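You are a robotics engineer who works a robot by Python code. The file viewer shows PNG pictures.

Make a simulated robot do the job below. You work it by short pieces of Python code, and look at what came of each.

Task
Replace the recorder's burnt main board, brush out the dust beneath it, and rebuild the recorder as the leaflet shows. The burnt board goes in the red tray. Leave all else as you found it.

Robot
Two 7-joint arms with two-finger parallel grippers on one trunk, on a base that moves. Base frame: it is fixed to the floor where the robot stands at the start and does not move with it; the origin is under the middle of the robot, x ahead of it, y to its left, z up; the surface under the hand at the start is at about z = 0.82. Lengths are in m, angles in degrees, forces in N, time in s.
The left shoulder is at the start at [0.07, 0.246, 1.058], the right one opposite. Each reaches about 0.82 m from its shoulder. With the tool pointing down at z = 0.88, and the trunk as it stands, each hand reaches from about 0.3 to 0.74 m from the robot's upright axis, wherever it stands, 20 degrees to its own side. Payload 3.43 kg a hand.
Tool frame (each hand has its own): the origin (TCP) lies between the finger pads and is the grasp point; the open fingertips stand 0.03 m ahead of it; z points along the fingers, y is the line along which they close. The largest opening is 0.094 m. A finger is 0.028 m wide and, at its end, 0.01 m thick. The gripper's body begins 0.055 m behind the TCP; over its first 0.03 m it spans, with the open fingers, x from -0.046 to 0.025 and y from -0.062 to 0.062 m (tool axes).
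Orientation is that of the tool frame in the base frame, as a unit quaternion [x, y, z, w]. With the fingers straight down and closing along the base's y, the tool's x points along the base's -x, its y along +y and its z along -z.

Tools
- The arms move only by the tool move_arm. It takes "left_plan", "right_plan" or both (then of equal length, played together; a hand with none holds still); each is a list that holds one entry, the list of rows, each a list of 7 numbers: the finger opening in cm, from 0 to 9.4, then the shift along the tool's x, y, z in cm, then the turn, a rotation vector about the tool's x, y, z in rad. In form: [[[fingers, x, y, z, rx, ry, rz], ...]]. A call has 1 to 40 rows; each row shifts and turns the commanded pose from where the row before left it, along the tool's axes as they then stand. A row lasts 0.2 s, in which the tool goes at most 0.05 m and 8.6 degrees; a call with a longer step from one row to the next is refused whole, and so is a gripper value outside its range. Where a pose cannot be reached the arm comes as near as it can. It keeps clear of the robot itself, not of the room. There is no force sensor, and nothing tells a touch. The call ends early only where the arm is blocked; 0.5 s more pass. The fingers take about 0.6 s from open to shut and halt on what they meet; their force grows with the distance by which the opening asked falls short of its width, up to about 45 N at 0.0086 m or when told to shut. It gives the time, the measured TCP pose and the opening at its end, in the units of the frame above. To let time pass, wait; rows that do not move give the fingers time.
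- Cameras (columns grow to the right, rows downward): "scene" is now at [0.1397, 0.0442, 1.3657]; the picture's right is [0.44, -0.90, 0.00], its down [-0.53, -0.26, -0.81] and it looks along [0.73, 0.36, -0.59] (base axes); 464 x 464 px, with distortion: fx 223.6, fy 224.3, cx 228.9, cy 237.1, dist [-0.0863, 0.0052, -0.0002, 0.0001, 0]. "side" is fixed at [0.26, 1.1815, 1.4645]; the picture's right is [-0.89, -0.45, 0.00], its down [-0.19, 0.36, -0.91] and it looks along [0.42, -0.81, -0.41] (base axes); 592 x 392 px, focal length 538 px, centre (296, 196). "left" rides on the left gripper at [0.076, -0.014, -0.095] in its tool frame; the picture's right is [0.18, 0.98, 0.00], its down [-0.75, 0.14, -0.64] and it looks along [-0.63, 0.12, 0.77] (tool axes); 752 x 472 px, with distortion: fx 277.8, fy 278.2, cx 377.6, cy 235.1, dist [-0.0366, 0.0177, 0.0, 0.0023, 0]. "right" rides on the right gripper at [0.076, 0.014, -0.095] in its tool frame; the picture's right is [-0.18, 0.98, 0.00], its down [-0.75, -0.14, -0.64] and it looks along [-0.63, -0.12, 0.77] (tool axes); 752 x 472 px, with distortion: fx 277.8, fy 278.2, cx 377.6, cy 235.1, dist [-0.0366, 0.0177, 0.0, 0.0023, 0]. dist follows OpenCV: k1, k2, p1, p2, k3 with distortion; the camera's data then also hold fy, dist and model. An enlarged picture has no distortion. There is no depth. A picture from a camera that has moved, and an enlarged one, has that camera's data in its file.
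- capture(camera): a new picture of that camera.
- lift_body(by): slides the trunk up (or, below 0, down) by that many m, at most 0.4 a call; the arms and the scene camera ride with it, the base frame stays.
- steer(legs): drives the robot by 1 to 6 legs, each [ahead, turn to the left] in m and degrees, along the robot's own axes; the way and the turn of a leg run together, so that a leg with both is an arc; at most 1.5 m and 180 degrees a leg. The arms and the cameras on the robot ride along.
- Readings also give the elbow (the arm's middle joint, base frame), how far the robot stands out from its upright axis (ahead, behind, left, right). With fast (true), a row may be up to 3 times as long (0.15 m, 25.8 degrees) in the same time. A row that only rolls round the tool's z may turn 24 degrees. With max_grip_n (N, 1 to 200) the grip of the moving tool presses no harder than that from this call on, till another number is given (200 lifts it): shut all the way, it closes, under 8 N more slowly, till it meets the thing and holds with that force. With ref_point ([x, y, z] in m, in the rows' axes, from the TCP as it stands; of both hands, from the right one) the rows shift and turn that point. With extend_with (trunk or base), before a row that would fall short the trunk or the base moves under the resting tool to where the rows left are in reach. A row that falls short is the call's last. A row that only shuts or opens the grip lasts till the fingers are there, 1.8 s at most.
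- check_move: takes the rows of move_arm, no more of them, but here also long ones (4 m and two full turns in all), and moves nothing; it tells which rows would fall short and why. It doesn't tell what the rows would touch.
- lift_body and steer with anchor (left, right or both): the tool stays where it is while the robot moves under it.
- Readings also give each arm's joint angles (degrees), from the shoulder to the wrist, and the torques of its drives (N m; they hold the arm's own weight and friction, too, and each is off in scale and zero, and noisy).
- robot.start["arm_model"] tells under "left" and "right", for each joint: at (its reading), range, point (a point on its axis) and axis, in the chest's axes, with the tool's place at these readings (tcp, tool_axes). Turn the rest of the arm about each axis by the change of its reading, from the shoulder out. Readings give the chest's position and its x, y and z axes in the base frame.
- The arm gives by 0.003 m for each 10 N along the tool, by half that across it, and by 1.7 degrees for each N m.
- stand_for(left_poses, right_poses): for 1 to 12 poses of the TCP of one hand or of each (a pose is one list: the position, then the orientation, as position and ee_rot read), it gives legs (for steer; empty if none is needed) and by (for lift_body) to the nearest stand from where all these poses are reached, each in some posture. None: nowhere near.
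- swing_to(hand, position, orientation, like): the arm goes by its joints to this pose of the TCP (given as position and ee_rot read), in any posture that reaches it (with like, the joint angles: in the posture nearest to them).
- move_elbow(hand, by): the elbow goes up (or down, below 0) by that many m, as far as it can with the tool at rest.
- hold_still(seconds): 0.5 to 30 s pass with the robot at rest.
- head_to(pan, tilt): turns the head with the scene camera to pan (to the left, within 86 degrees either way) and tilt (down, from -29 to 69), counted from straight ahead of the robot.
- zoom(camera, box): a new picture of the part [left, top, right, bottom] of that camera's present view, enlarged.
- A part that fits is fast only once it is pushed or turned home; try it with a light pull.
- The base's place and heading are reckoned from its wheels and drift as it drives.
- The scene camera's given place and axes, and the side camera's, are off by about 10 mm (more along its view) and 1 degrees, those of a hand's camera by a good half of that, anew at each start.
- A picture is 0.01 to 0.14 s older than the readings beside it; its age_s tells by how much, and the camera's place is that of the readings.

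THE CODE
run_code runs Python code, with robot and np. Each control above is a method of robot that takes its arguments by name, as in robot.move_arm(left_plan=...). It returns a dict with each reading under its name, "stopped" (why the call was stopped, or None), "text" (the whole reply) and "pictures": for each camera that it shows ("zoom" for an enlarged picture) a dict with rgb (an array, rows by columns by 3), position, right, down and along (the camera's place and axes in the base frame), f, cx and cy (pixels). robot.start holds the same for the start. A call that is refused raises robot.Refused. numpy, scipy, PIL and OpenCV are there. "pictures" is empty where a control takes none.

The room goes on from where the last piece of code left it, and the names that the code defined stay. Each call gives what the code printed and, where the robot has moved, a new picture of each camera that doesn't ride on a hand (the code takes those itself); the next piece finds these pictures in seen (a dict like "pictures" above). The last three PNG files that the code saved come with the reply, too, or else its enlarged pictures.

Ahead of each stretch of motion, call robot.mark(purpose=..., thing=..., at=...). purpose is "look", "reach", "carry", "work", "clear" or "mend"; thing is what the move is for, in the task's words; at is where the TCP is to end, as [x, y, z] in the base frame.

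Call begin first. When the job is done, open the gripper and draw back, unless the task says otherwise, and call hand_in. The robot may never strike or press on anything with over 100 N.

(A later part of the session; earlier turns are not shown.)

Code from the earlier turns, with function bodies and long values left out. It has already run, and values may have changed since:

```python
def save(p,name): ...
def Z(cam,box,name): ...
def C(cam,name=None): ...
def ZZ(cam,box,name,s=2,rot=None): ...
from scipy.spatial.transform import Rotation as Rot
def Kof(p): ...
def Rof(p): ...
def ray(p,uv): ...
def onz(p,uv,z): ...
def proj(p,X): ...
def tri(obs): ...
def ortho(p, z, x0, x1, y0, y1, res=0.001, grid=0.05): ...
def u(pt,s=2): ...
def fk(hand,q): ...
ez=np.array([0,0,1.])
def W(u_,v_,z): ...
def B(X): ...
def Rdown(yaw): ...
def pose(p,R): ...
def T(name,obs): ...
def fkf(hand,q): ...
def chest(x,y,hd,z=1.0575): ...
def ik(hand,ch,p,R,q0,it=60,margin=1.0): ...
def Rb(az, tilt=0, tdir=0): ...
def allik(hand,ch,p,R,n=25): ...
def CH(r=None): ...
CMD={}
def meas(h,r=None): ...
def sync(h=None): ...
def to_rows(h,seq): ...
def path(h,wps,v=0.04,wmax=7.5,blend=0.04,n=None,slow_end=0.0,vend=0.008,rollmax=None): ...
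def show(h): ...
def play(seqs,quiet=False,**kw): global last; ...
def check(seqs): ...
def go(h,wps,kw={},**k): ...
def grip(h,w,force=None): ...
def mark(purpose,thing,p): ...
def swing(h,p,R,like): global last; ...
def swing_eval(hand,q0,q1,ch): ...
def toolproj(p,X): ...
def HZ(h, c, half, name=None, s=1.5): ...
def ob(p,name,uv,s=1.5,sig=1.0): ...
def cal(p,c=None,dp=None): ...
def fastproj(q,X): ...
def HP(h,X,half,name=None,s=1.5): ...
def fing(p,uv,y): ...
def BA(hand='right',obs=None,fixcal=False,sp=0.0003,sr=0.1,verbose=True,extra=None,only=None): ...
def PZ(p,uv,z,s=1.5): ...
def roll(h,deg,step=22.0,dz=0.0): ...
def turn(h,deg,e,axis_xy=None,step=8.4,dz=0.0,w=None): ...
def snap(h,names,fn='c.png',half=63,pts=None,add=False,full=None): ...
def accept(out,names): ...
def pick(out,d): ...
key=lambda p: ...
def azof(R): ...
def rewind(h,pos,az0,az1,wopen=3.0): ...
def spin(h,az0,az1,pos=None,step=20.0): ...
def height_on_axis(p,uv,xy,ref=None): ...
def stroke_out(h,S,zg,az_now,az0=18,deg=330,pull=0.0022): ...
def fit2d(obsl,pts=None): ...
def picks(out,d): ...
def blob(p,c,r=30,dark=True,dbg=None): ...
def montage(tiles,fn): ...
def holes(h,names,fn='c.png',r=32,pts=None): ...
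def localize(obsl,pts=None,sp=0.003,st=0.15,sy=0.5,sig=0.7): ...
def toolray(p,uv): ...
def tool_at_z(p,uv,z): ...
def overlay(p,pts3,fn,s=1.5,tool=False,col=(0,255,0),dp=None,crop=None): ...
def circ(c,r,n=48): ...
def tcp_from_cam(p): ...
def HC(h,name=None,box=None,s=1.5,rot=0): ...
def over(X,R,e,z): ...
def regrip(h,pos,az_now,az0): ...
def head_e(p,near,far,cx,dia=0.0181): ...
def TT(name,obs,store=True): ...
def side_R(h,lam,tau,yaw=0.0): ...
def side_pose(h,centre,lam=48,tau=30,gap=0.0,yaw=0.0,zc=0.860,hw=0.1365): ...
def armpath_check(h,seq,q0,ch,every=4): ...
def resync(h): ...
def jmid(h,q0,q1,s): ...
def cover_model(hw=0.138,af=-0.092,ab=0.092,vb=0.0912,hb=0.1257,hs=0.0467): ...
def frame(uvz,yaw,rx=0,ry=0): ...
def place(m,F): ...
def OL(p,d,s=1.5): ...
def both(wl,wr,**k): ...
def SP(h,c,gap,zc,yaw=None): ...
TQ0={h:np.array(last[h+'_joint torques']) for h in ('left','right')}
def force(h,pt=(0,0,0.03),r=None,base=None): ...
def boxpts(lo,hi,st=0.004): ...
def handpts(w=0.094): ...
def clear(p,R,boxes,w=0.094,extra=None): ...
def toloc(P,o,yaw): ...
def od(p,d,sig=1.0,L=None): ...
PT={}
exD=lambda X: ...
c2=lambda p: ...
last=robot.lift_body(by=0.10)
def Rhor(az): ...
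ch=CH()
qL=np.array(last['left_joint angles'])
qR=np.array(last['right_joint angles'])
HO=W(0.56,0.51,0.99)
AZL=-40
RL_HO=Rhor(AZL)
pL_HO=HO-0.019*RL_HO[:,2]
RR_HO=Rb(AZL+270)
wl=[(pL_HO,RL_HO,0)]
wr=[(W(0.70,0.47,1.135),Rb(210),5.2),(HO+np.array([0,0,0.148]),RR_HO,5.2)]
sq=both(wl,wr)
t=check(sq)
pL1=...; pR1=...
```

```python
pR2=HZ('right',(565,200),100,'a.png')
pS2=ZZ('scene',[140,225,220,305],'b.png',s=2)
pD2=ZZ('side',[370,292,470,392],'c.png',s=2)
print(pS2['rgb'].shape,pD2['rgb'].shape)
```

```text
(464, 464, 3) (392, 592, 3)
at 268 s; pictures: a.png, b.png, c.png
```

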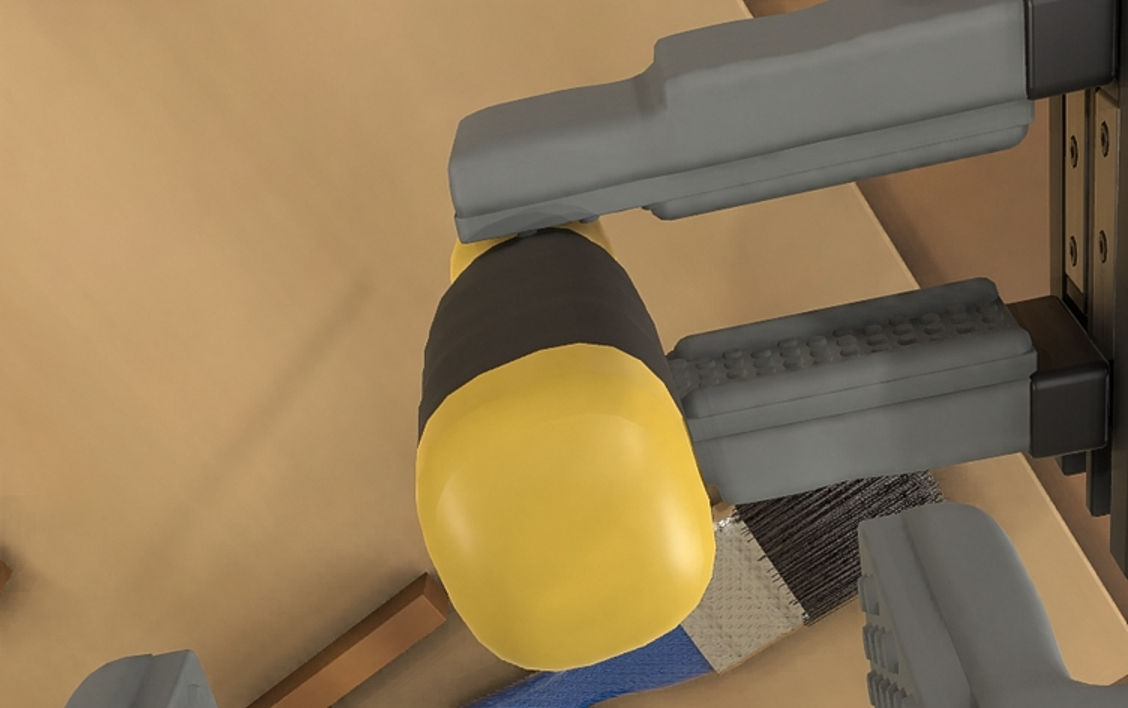

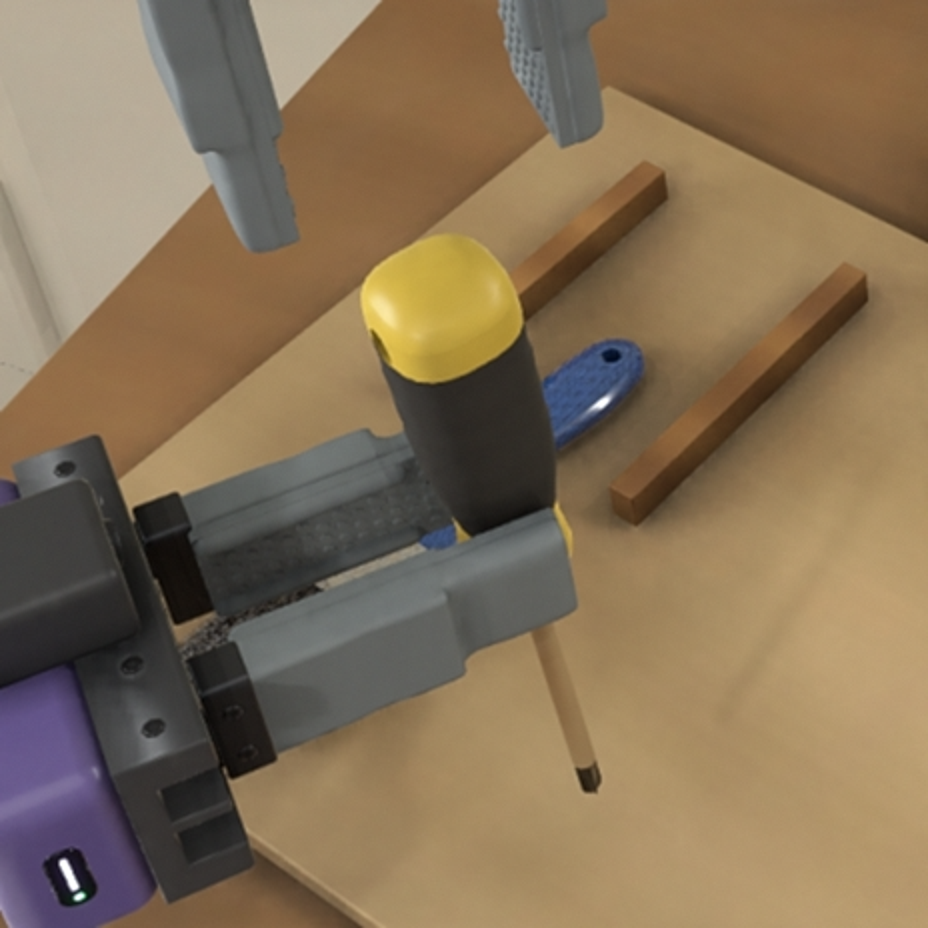

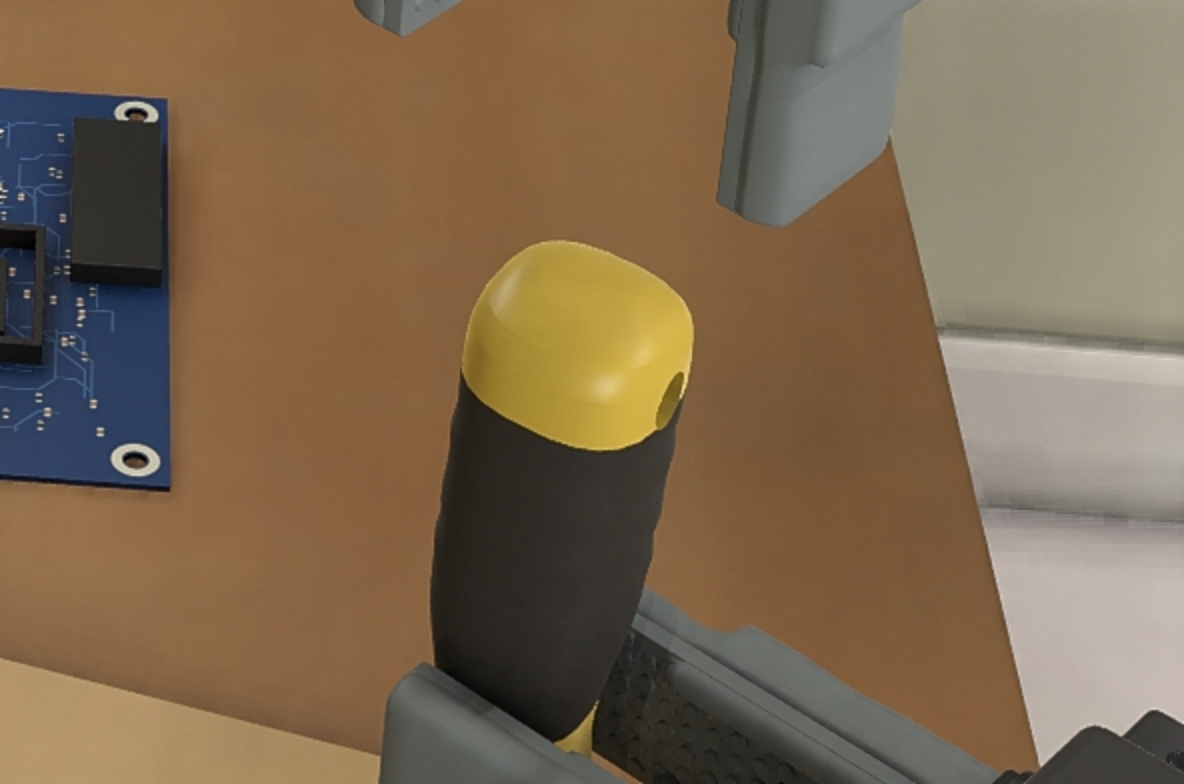

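```python
tL,RLm=pL1['tcp']; tR,RRm=pR1['tcp']
print('left',B(tL),'right',B(tR))
def sq_ring(x,a,n=3.0,c=(0,0.019)):
    t=np.linspace(0,2*np.pi,61); y=a*np.sign(np.cos(t))*np.abs(np.cos(t))**(2/n); z=a*np.sign(np.sin(t))*np.abs(np.sin(t))**(2/n)
    return np.c_[np.full_like(t,x),y+c[0],z+c[1]]
L2W=lambda P: np.array(P)@RLm.T+tL
fing=[np.array([[sx*0.014,sy*0.0137,0.03],[sx*0.014,sy*0.0237,0.03]]) for sx in (1,-1) for sy in (1,-1)]
polys=[L2W(sq_ring(-0.078,0.0155)),L2W(sq_ring(-0.095,0.008)),L2W(sq_ring(0.008,0.0135)),L2W([[-0.095,0,0.019],[0.118,0,0.019]])]+[L2W(f) for f in fing]
overlay(pR2,polys,'a.png')
rf=[np.array([[0.008,sy*0.026,0.03],[-0.008,sy*0.026,0.03]])@RRm.T+tR for sy in (1,-1)]
overlay(pS2,polys+rf,'b.png',s=2)
overlay(pD2,polys+rf,'c.png',s=2)
```

```text
left [0.5476 0.5223 0.9907] right [0.5583 0.5101 1.1388]
at 268 s; pictures: a.png, b.png, c.png
```

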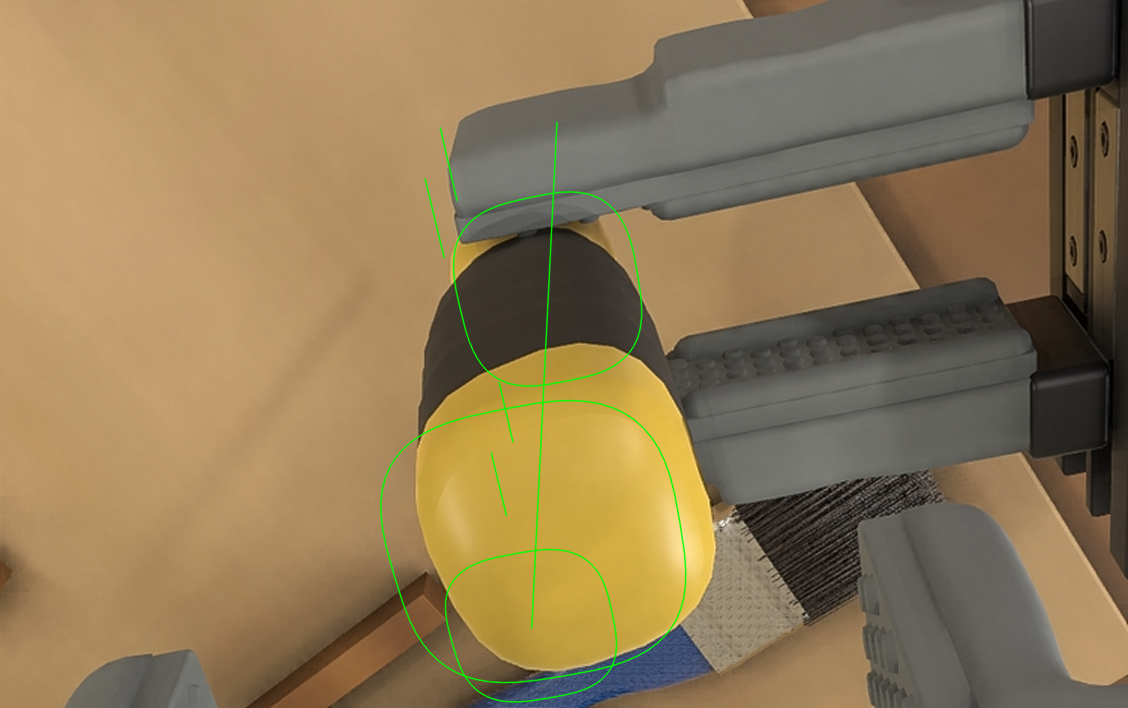

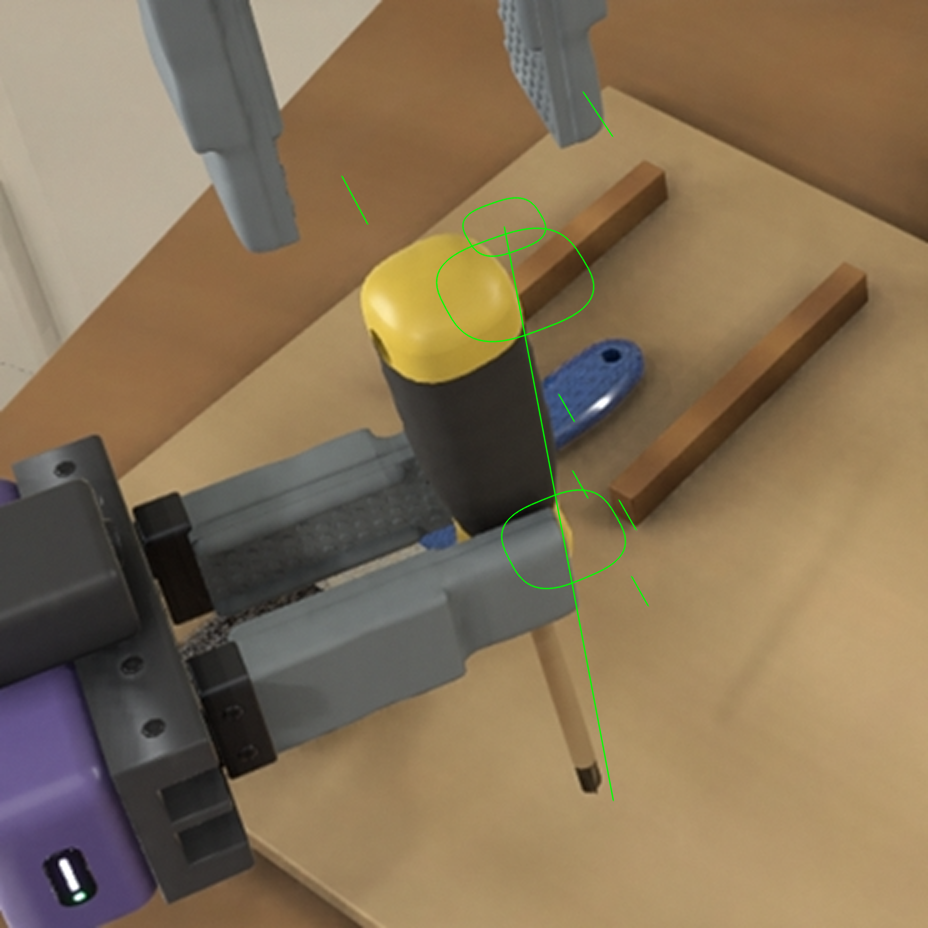

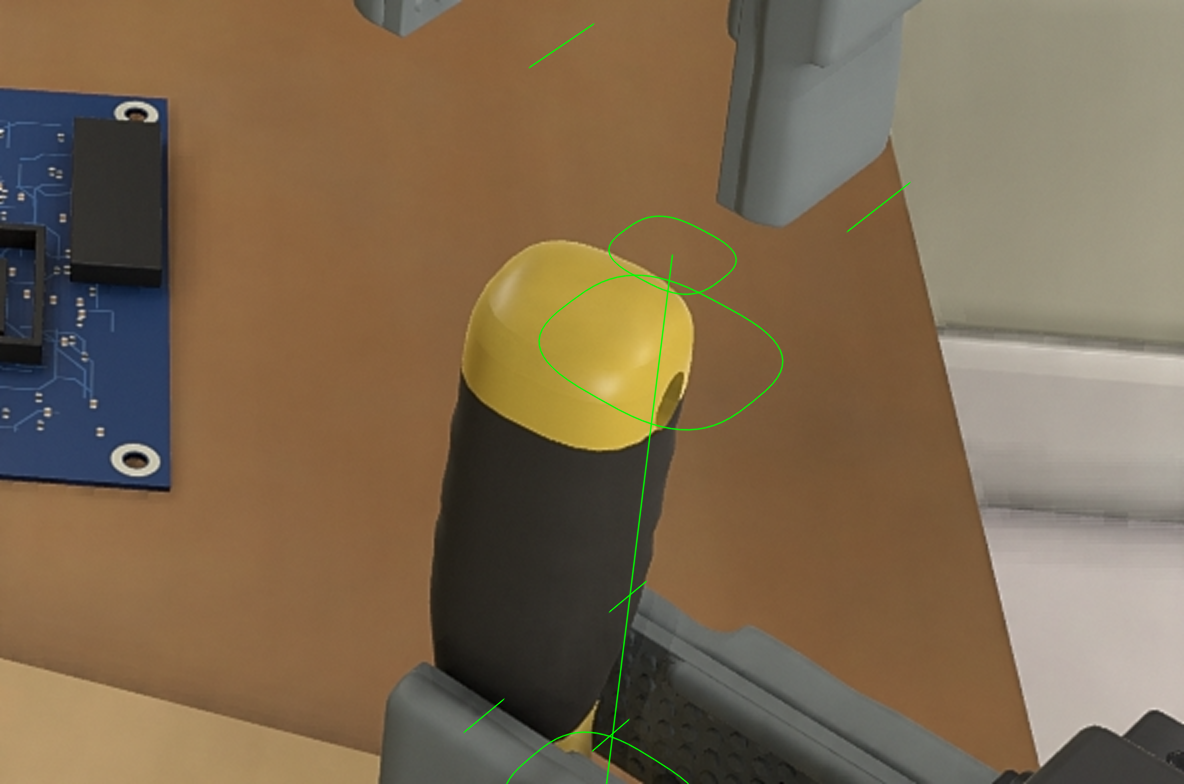

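```python
pL2=HZ('left',(585,150),160,'a.png')
pS3=ZZ('scene',[175,280,205,300],'b.png',s=2)
```

```text
at 268 s; pictures: a.png, b.png
```

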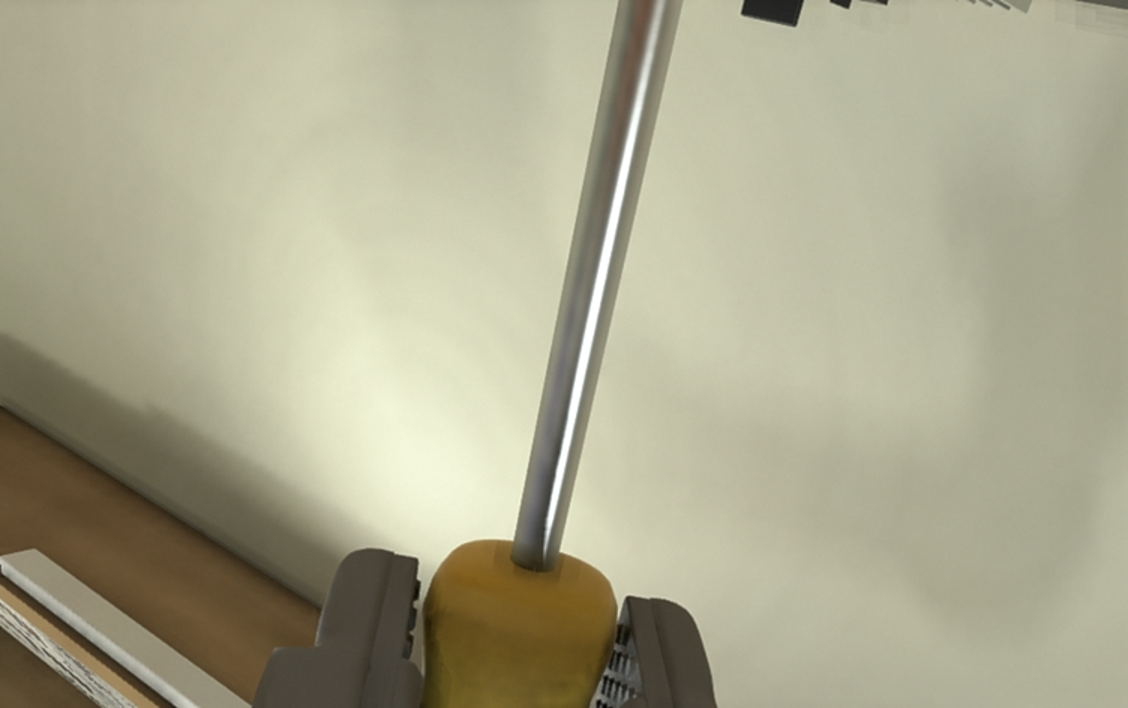

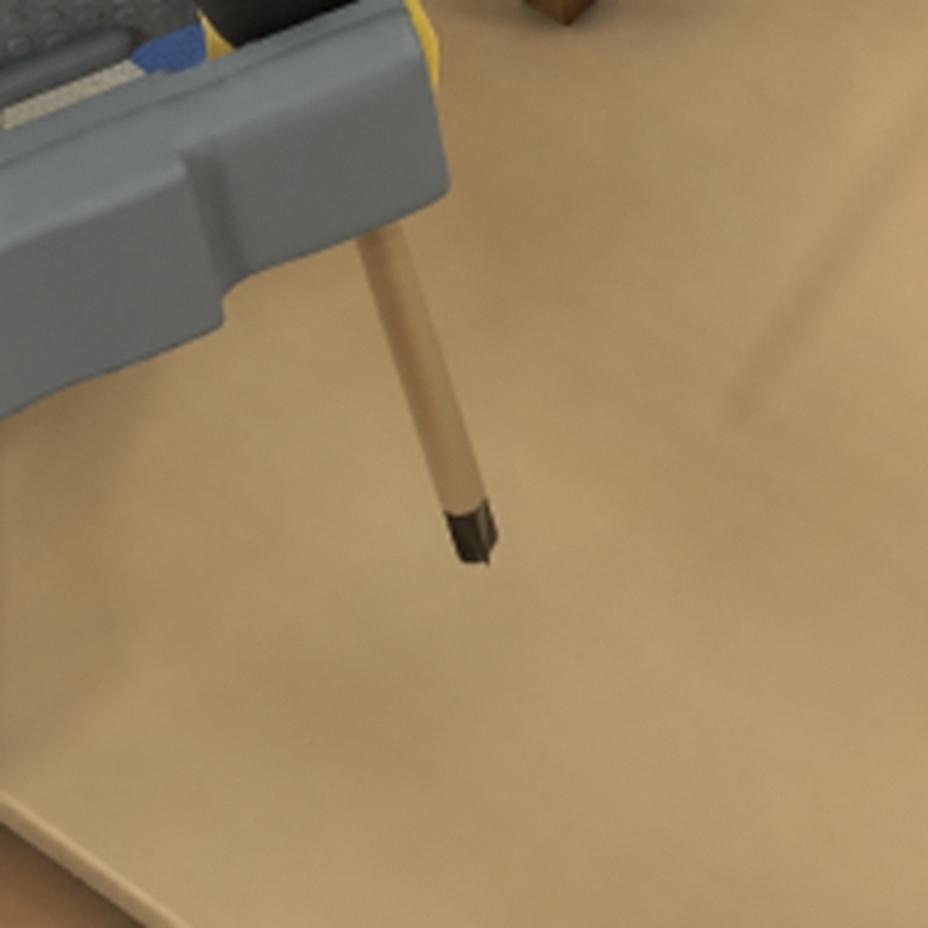

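```python
from scipy.ndimage import gaussian_filter, map_coordinates
img=gaussian_filter(pL2['rgb'].astype(float),(0.8,0.8,0))
def edge_line(img,a,b,n=40,r=5,s=1.5,sign=None):
    a=np.array(u(a,s));b=np.array(u(b,s)); d=(b-a)/np.linalg.norm(b-a); nn=np.array([-d[1],d[0]]); out=[]
    ts=np.arange(-r,r+0.01,0.1)
    for k in np.linspace(0,1,n):
        c=a+(b-a)*k; pr=0
        for o in (-2,-1,0,1,2):
            P=c+o*d+ts[:,None]*nn
            pr=pr+np.stack([map_coordinates(img[...,j],[P[:,1],P[:,0]],order=3,prefilter=False,mode='nearest') for j in range(3)],1)
        g=np.linalg.norm(np.gradient(pr,axis=0),axis=1) if sign is None else sign*np.gradient(pr.sum(1))
        out.append(c+ts[np.argmax(g)]*nn)
    return np.array(out)
E1=edge_line(img,(614,12),(517,520),r=3); E2=edge_line(img,(680,12),(564,520),r=3)
def plane_of(p,E):
    D=np.array([toolray(p,e)[1] for e in E]); D/=np.linalg.norm(D,axis=1)[:,None]
    for _ in range(3):
        n=np.linalg.svd(D)[2][-1]; r=D@n; D=D[np.abs(r)<max(2*r.std(),1e-5)]
    return n,r.std()*p['f']
n1,s1=plane_of(pL2,E1); n2,s2=plane_of(pL2,E2); print(s1,s2)
d=np.cross(n1,n2); d/=np.linalg.norm(d); d*=np.sign(d[0]); print('dir',d,np.degrees(d[1:]))
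o=toolray(pL2,E1[0])[0]; mid=toolray(pL2,(E1[20]+E2[20])/2)[1]
n1*=np.sign(n1@mid); n2*=np.sign(n2@mid)
for r in (0.003,0.00275):
    for x in (0.018,0.118,-0.078):
        X=np.linalg.solve(np.array([n1,n2,[1,0,0]]),[r+n1@o,r+n2@o,x]); print(r,X.round(4))
for x,z in ((0.018,0.0205),(0.07,0.0235)):
    nm=(n1-n2); y=(nm@o-nm[0]*x-nm[2]*z)/nm[1]; print('y at',x,z,round(y,5))
```

```text
0.025679810981762023 0.026326710461164603
dir [0.9985 0.006  0.0546] [0.3459 3.1286]
0.003 [ 0.018 -0.     0.022]
0.003 [0.118  0.0006 0.0275]
0.003 [-0.078  -0.0006  0.0168]
0.00275 [ 0.018 -0.001  0.012]
0.00275 [ 0.118  -0.0004  0.0175]
0.00275 [-0.078  -0.0016  0.0068]
y at 0.018 0.0205 -0.00018
y at 0.07 0.0235 0.00015
at 268 s; pictures: none, as the robot has not moved
```

```python
AX0=np.array([0,-0.0001,0.021]); AXD=np.array([0.9985,0.006,0.0546]); AXD/=np.linalg.norm(AXD)
o,dd=toolray(pL2,u((535,558),1.5)); s=np.linalg.lstsq(np.c_[AXD,-dd],o-AX0,rcond=None)[0]; print('handle front at',s[0])
def plumb(R,axd):
    a=R@axd; w=np.cross(a,-ez); return Rot.from_rotvec(w/np.linalg.norm(w)*np.arcsin(np.linalg.norm(w))).as_matrix()@R
RL_V=plumb(RL_HO,AXD); pL_V=HO-RL_V@AX0
G_R=HO+np.array([0,0,0.057])
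sq=both([(pL_V,RL_V,0)],[(G_R,RR_HO,5.2)],v=0.025)
sq['left']=path('left',[(pL_V,RL_V,0)],n=3); sq['left']+= [sq['left'][-1]]*(len(sq['right'])-3)
mark('reach','screwdriver',G_R)
play(sq)
pR3=HZ('right',(565,260),170,'a.png'); pL3=HC('left','b.png')
tL,RLm=pL3['tcp']; tR,RRm=pR3['tcp']
print('axis in right tool', RRm.T@(tL+RLm@AX0-tR), RRm.T@RLm@AXD)
```

```text
handle front at 0.020283535060600516
left at [0.5442 0.5253 0.9925] err mm [0.2 1.8 1.4] deg [-0.32 -0.17 -0.01] w 0.0275 q [77.3, 0.7, 80.2, 62.2, 18.0, -50.5, -94.6] elb [0.08 0.6  1.09] tq [15.74, -1.88, 8.07, 1.35, 0.88, -0.16, 0.03] cz 1.1559
right at [0.5586 0.5105 1.0464] err mm [-1.4  0.5 -0.6] deg [-0.16 -0.28  0.32] w 0.0518 q [161.4, -10.8, -7.9, 111.6, 32.2, -61.0, 17.9] elb [0.39 0.28 1.42] tq [11.34, 1.9, -1.16, -5.82, -0.24, 0.23, 0.1] cz 1.1559
axis in right tool [-0.0015 -0.0004  0.0553] [0.0053 0.0026 1.    ]
at 270 s; pictures: scene, side, a.png, b.png
```

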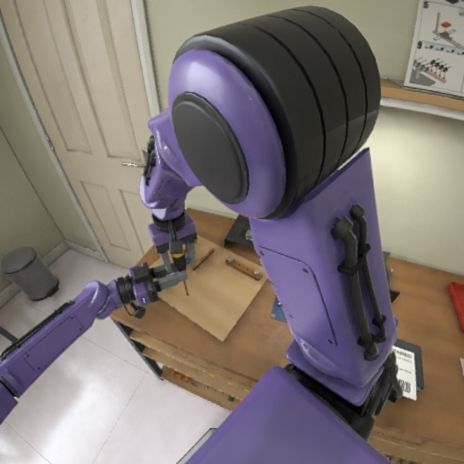

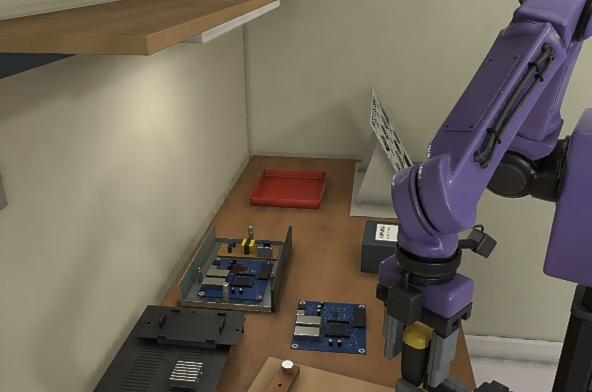

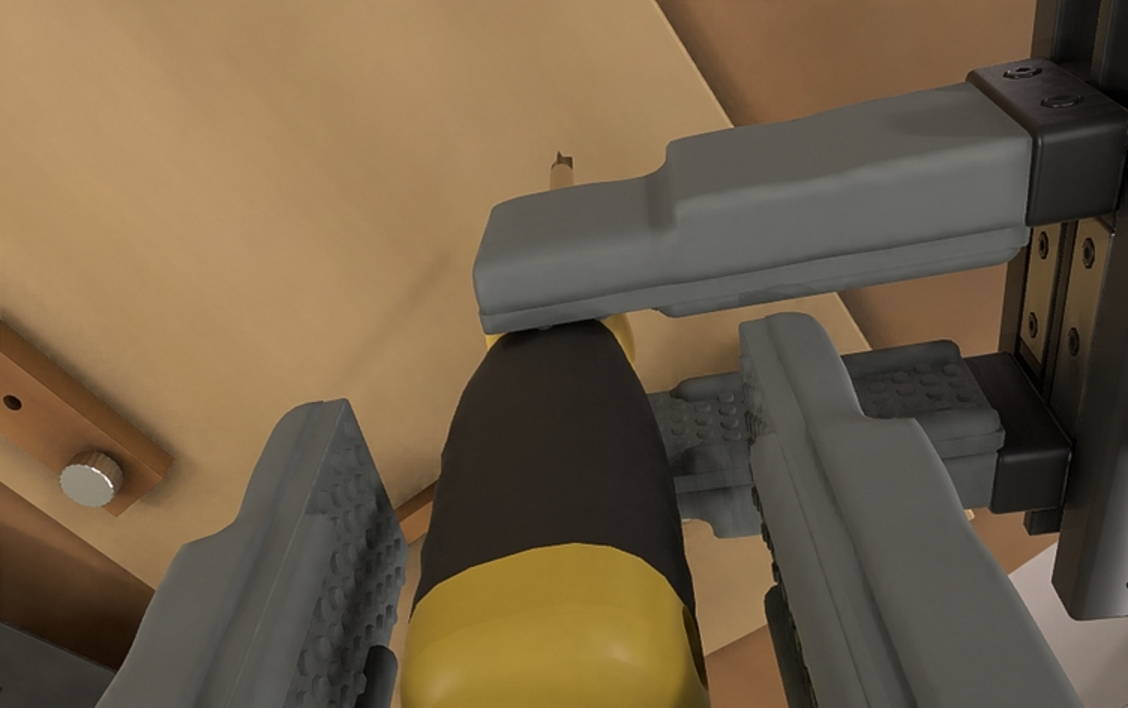

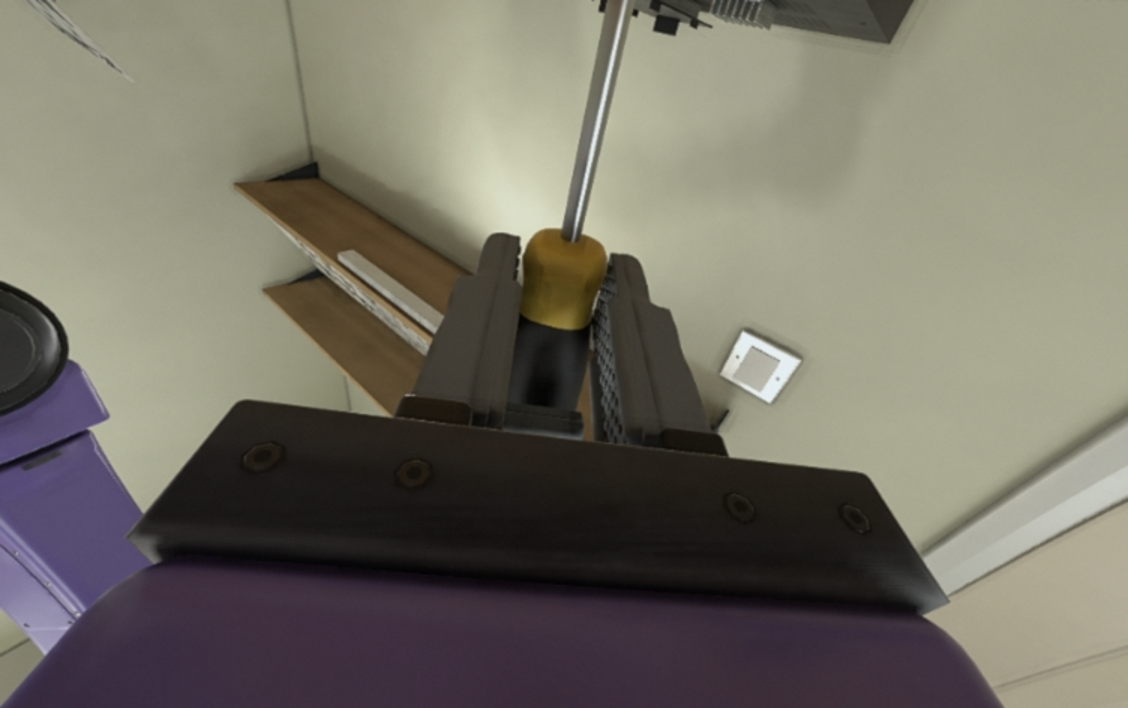

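```python
pL4=HZ('left',(545,390),63,'a.png'); pR4=HP('right',tR+RRm@np.array([0,0,0.175]),63,'b.png')
overlay(pR4,[[[0,0,0.12],[0,0,0.175]],[[0,0,0.175]]],'b.png',tool=True)
overlay(pL4,[[tL+RLm@(AX0+AXD*s) for s in (0.0,-0.05)],[tR+RRm@np.array([x,0.026+0.008,0.03]) for x in (-0.012,0,0.012)],[tR+RRm@np.array([0,0.026+0.008,0.03])]],'a.png')
print(RLm.T@(RRm@np.array([0,0.034,0.03])+tR-tL))
```

```text
[-0.0233 -0.002  -0.0148]
at 270 s; pictures: b.png, a.png
```

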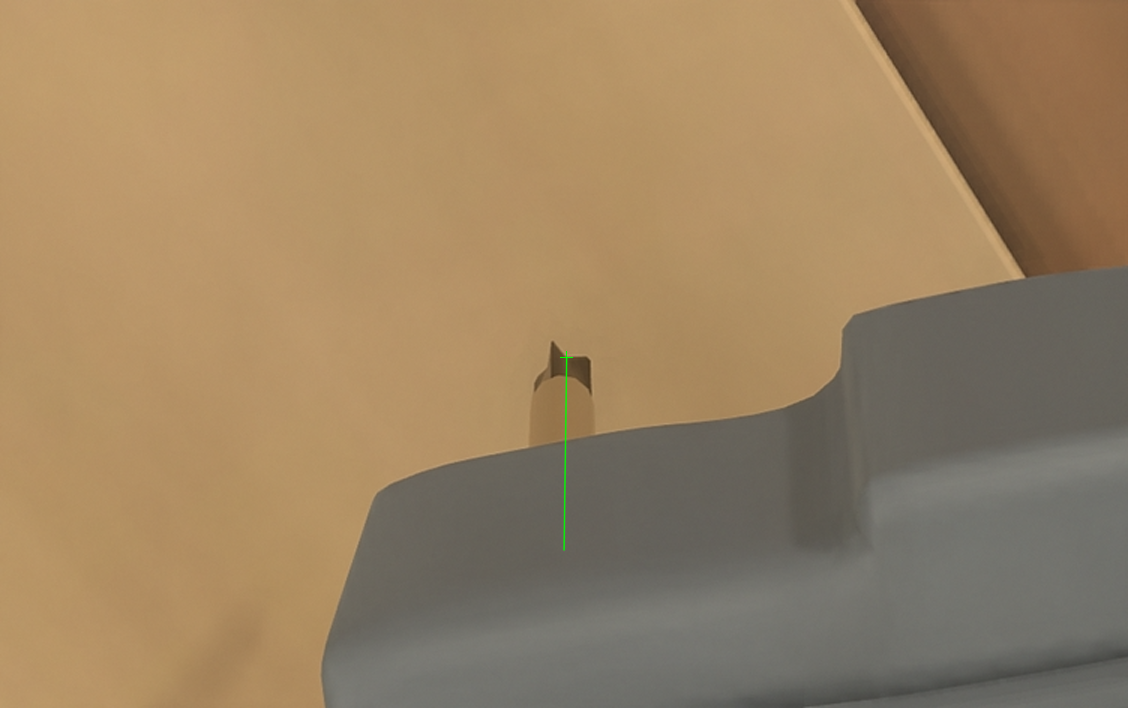

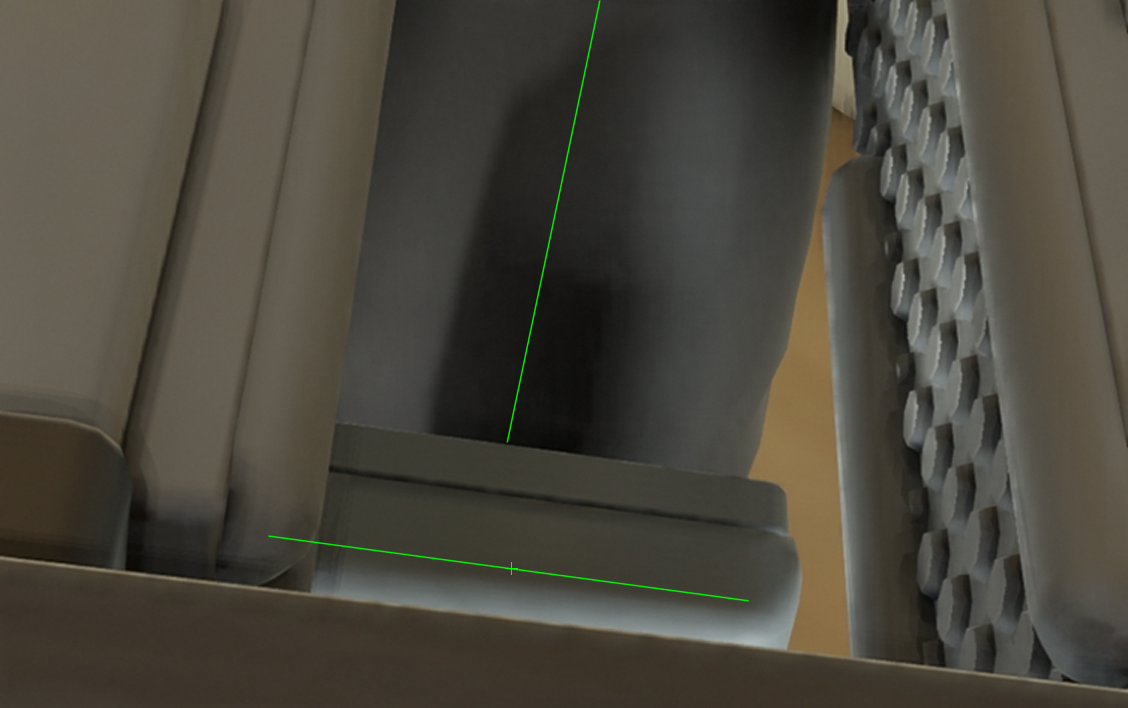

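```python
p,R=CMD['right']; G_R2=p+R@np.array([-0.001,-0.0003,0])
mark('reach','screwdriver',G_R2)
play({'right':[(G_R2,R,4.2),(G_R2,R,0.0),(G_R2,R,0.0)]},max_grip_n=60)
pR5=HP('right',G_R2+R@np.array([0,0,0.175]),63,'a.png')
print(last['right_width'],last['left_width'])
if 0.028<last['right_width']<0.038:
    mark('clear','screwdriver (left hand lets go)',CMD['left'][0])
    grip('left',5.0)
    pR6=HP('right',G_R2+R@np.array([0,0,0.175]),63,'b.png')
```

```text
right at [0.5586 0.5106 1.0464] err mm [-2.2  0.  -0.6] deg [-0.27 -0.31  0.48] w 0.0303 q [161.4, -10.7, -7.8, 111.5, 32.1, -61.1, 17.9] elb [0.39 0.28 1.42] tq [11.3, 1.08, -1.98, -6.75, -0.09, 0.29, 0.36] cz 1.1559
0.0303 0.0275
left at [0.5442 0.525  0.9923] err mm [0.2 1.4 1.2] deg [-0.31  0.01  0.08] w 0.0496 q [77.4, 0.8, 80.1, 62.4, 18.0, -50.2, -94.6] elb [0.08 0.6  1.09] tq [15.17, -1.04, 8.07, 1.39, 0.7, 0.04, 0.0] cz 1.1559
at 271 s; pictures: scene, side, a.png, b.png
```

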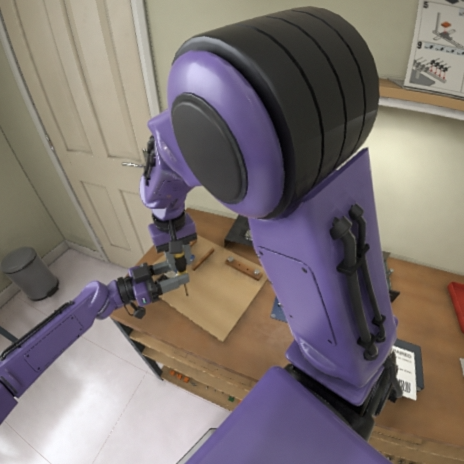

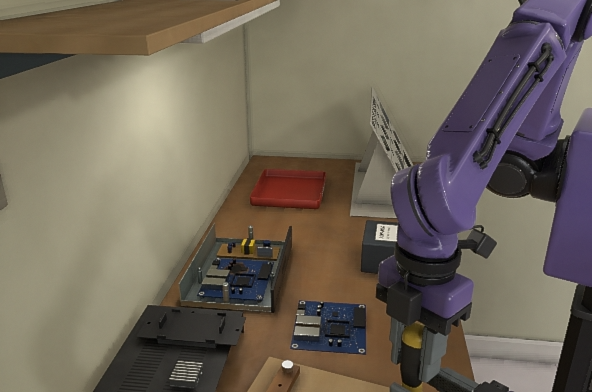

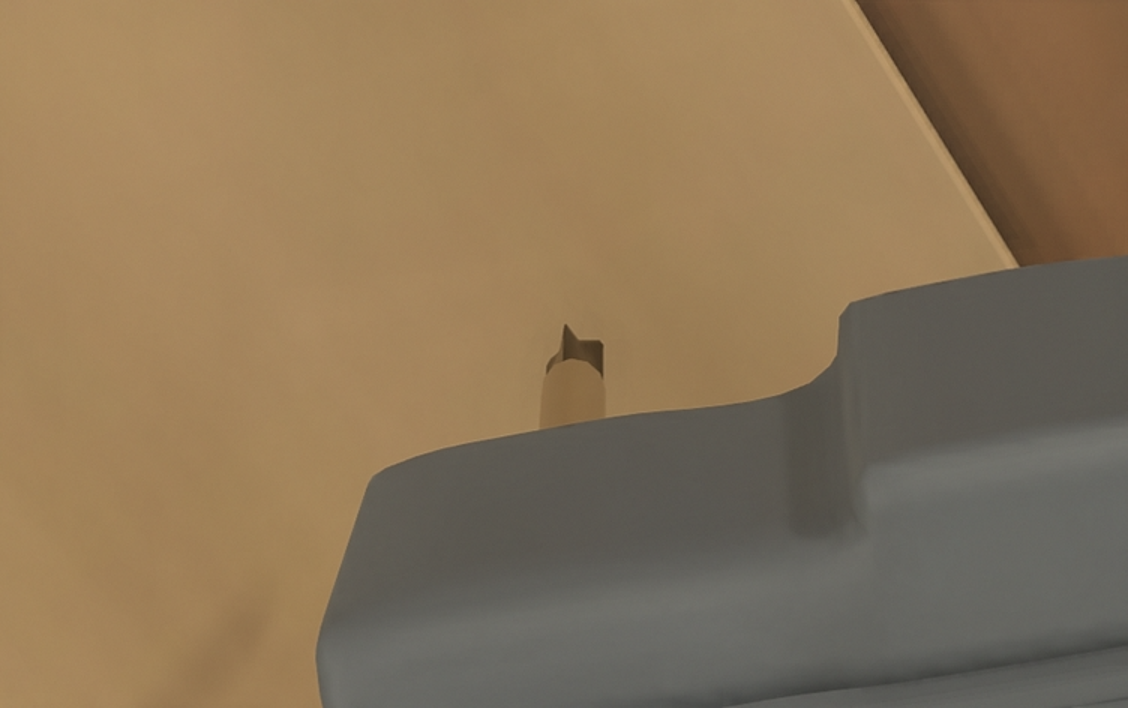

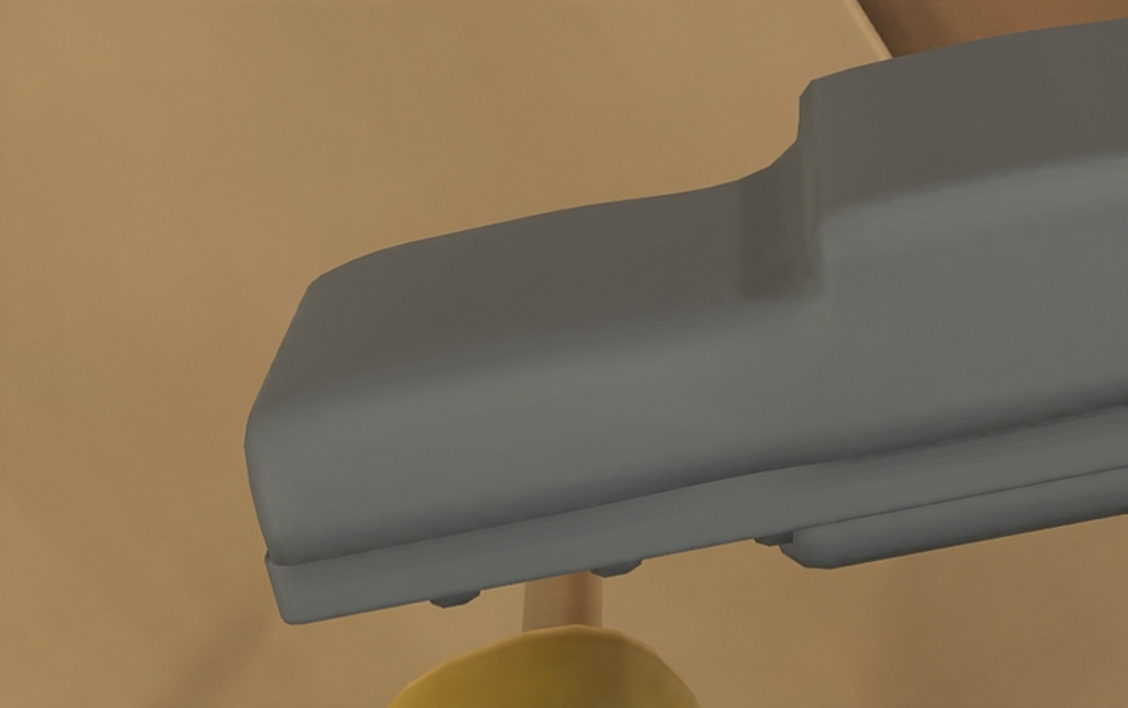

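```python
HO_R=CMD['right'][0].copy()
TIP=np.array([0.0,0.0,0.175])
sFL=PT['sFL']; tgt=sFL+np.array([0,0,0.175+0.025])
dout=RL_HO[:,2]
wps=[(HO_R+0.05*dout+np.array([0,0,0.004]),Rb(228),0),(W(0.68,0.36,1.085),Rb(160),0),(W(0.79,0.18,1.085),Rb(85),0),(tgt+np.array([0,0,0.025]),Rb(52),0),(tgt,Rb(45),0)]
sq=path('right',wps,wmax=8.2,blend=0.03)
print(len(sq)); qb=armpath_check('right',sq,np.array(last['right_joint angles']),CH(),every=5)
t=check({'right':sq}); print(t[:300])
if 'every row' in t:
    mark('carry','screwdriver to the front left board screw',tgt)
    play({'right':sq})
    TQ0['right']=np.array(last['right_joint torques'])
    pA=HP('right',sFL+np.array([0,0,0.005]),63,'a.png'); pB=HC('right','b.png'); pC=ZZ('side',[190,250,290,316],'c.png',s=2)
```

```text
27
0 [0.567 0.505 1.048] [162. -10.  -9. 112.  32. -61.  18.] 0.0 [0.39 0.28 1.42]
5 [0.63  0.433 1.064] [165.  -9. -23. 116.  35. -64.  30.] 0.0 [0.4  0.26 1.43]
10 [0.678 0.363 1.084] [164. -11. -39. 118.  41. -69.  54.] 0.0 [0.4  0.26 1.43]
15 [0.736 0.268 1.085] [158.  -6. -58. 116.  45. -70.  75.] 0.0 [0.43 0.27 1.42]
20 [0.794 0.175 1.082] [151.   5. -73. 106.  50. -74. 100.] 0.0 [0.5  0.26 1.4 ]
25 [0.827 0.131 1.044] [144.  15. -77. 100.  57. -73. 125.] 0.0 [0.55 0.26 1.37]
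26 [0.827 0.131 1.038] [143.  16. -77. 101.  57. -72. 126.] 0.0001 [0.55 0.26 1.37]
every row is in reach
right at [0.83   0.1312 1.0367] err mm [ 2.8  0.  -1.4] deg [-0.16  0.2   0.36] w 0.0303 q [143.5, 16.1, -76.1, 100.0, 56.4, -71.5, 126.0] elb [0.56 0.26 1.37] tq [7.12, -8.96, -3.39, -6.21, -0.14, 0.27, 0.19] cz 1.1554
at 277 s; pictures: scene, side, a.png, b.png, c.png
```

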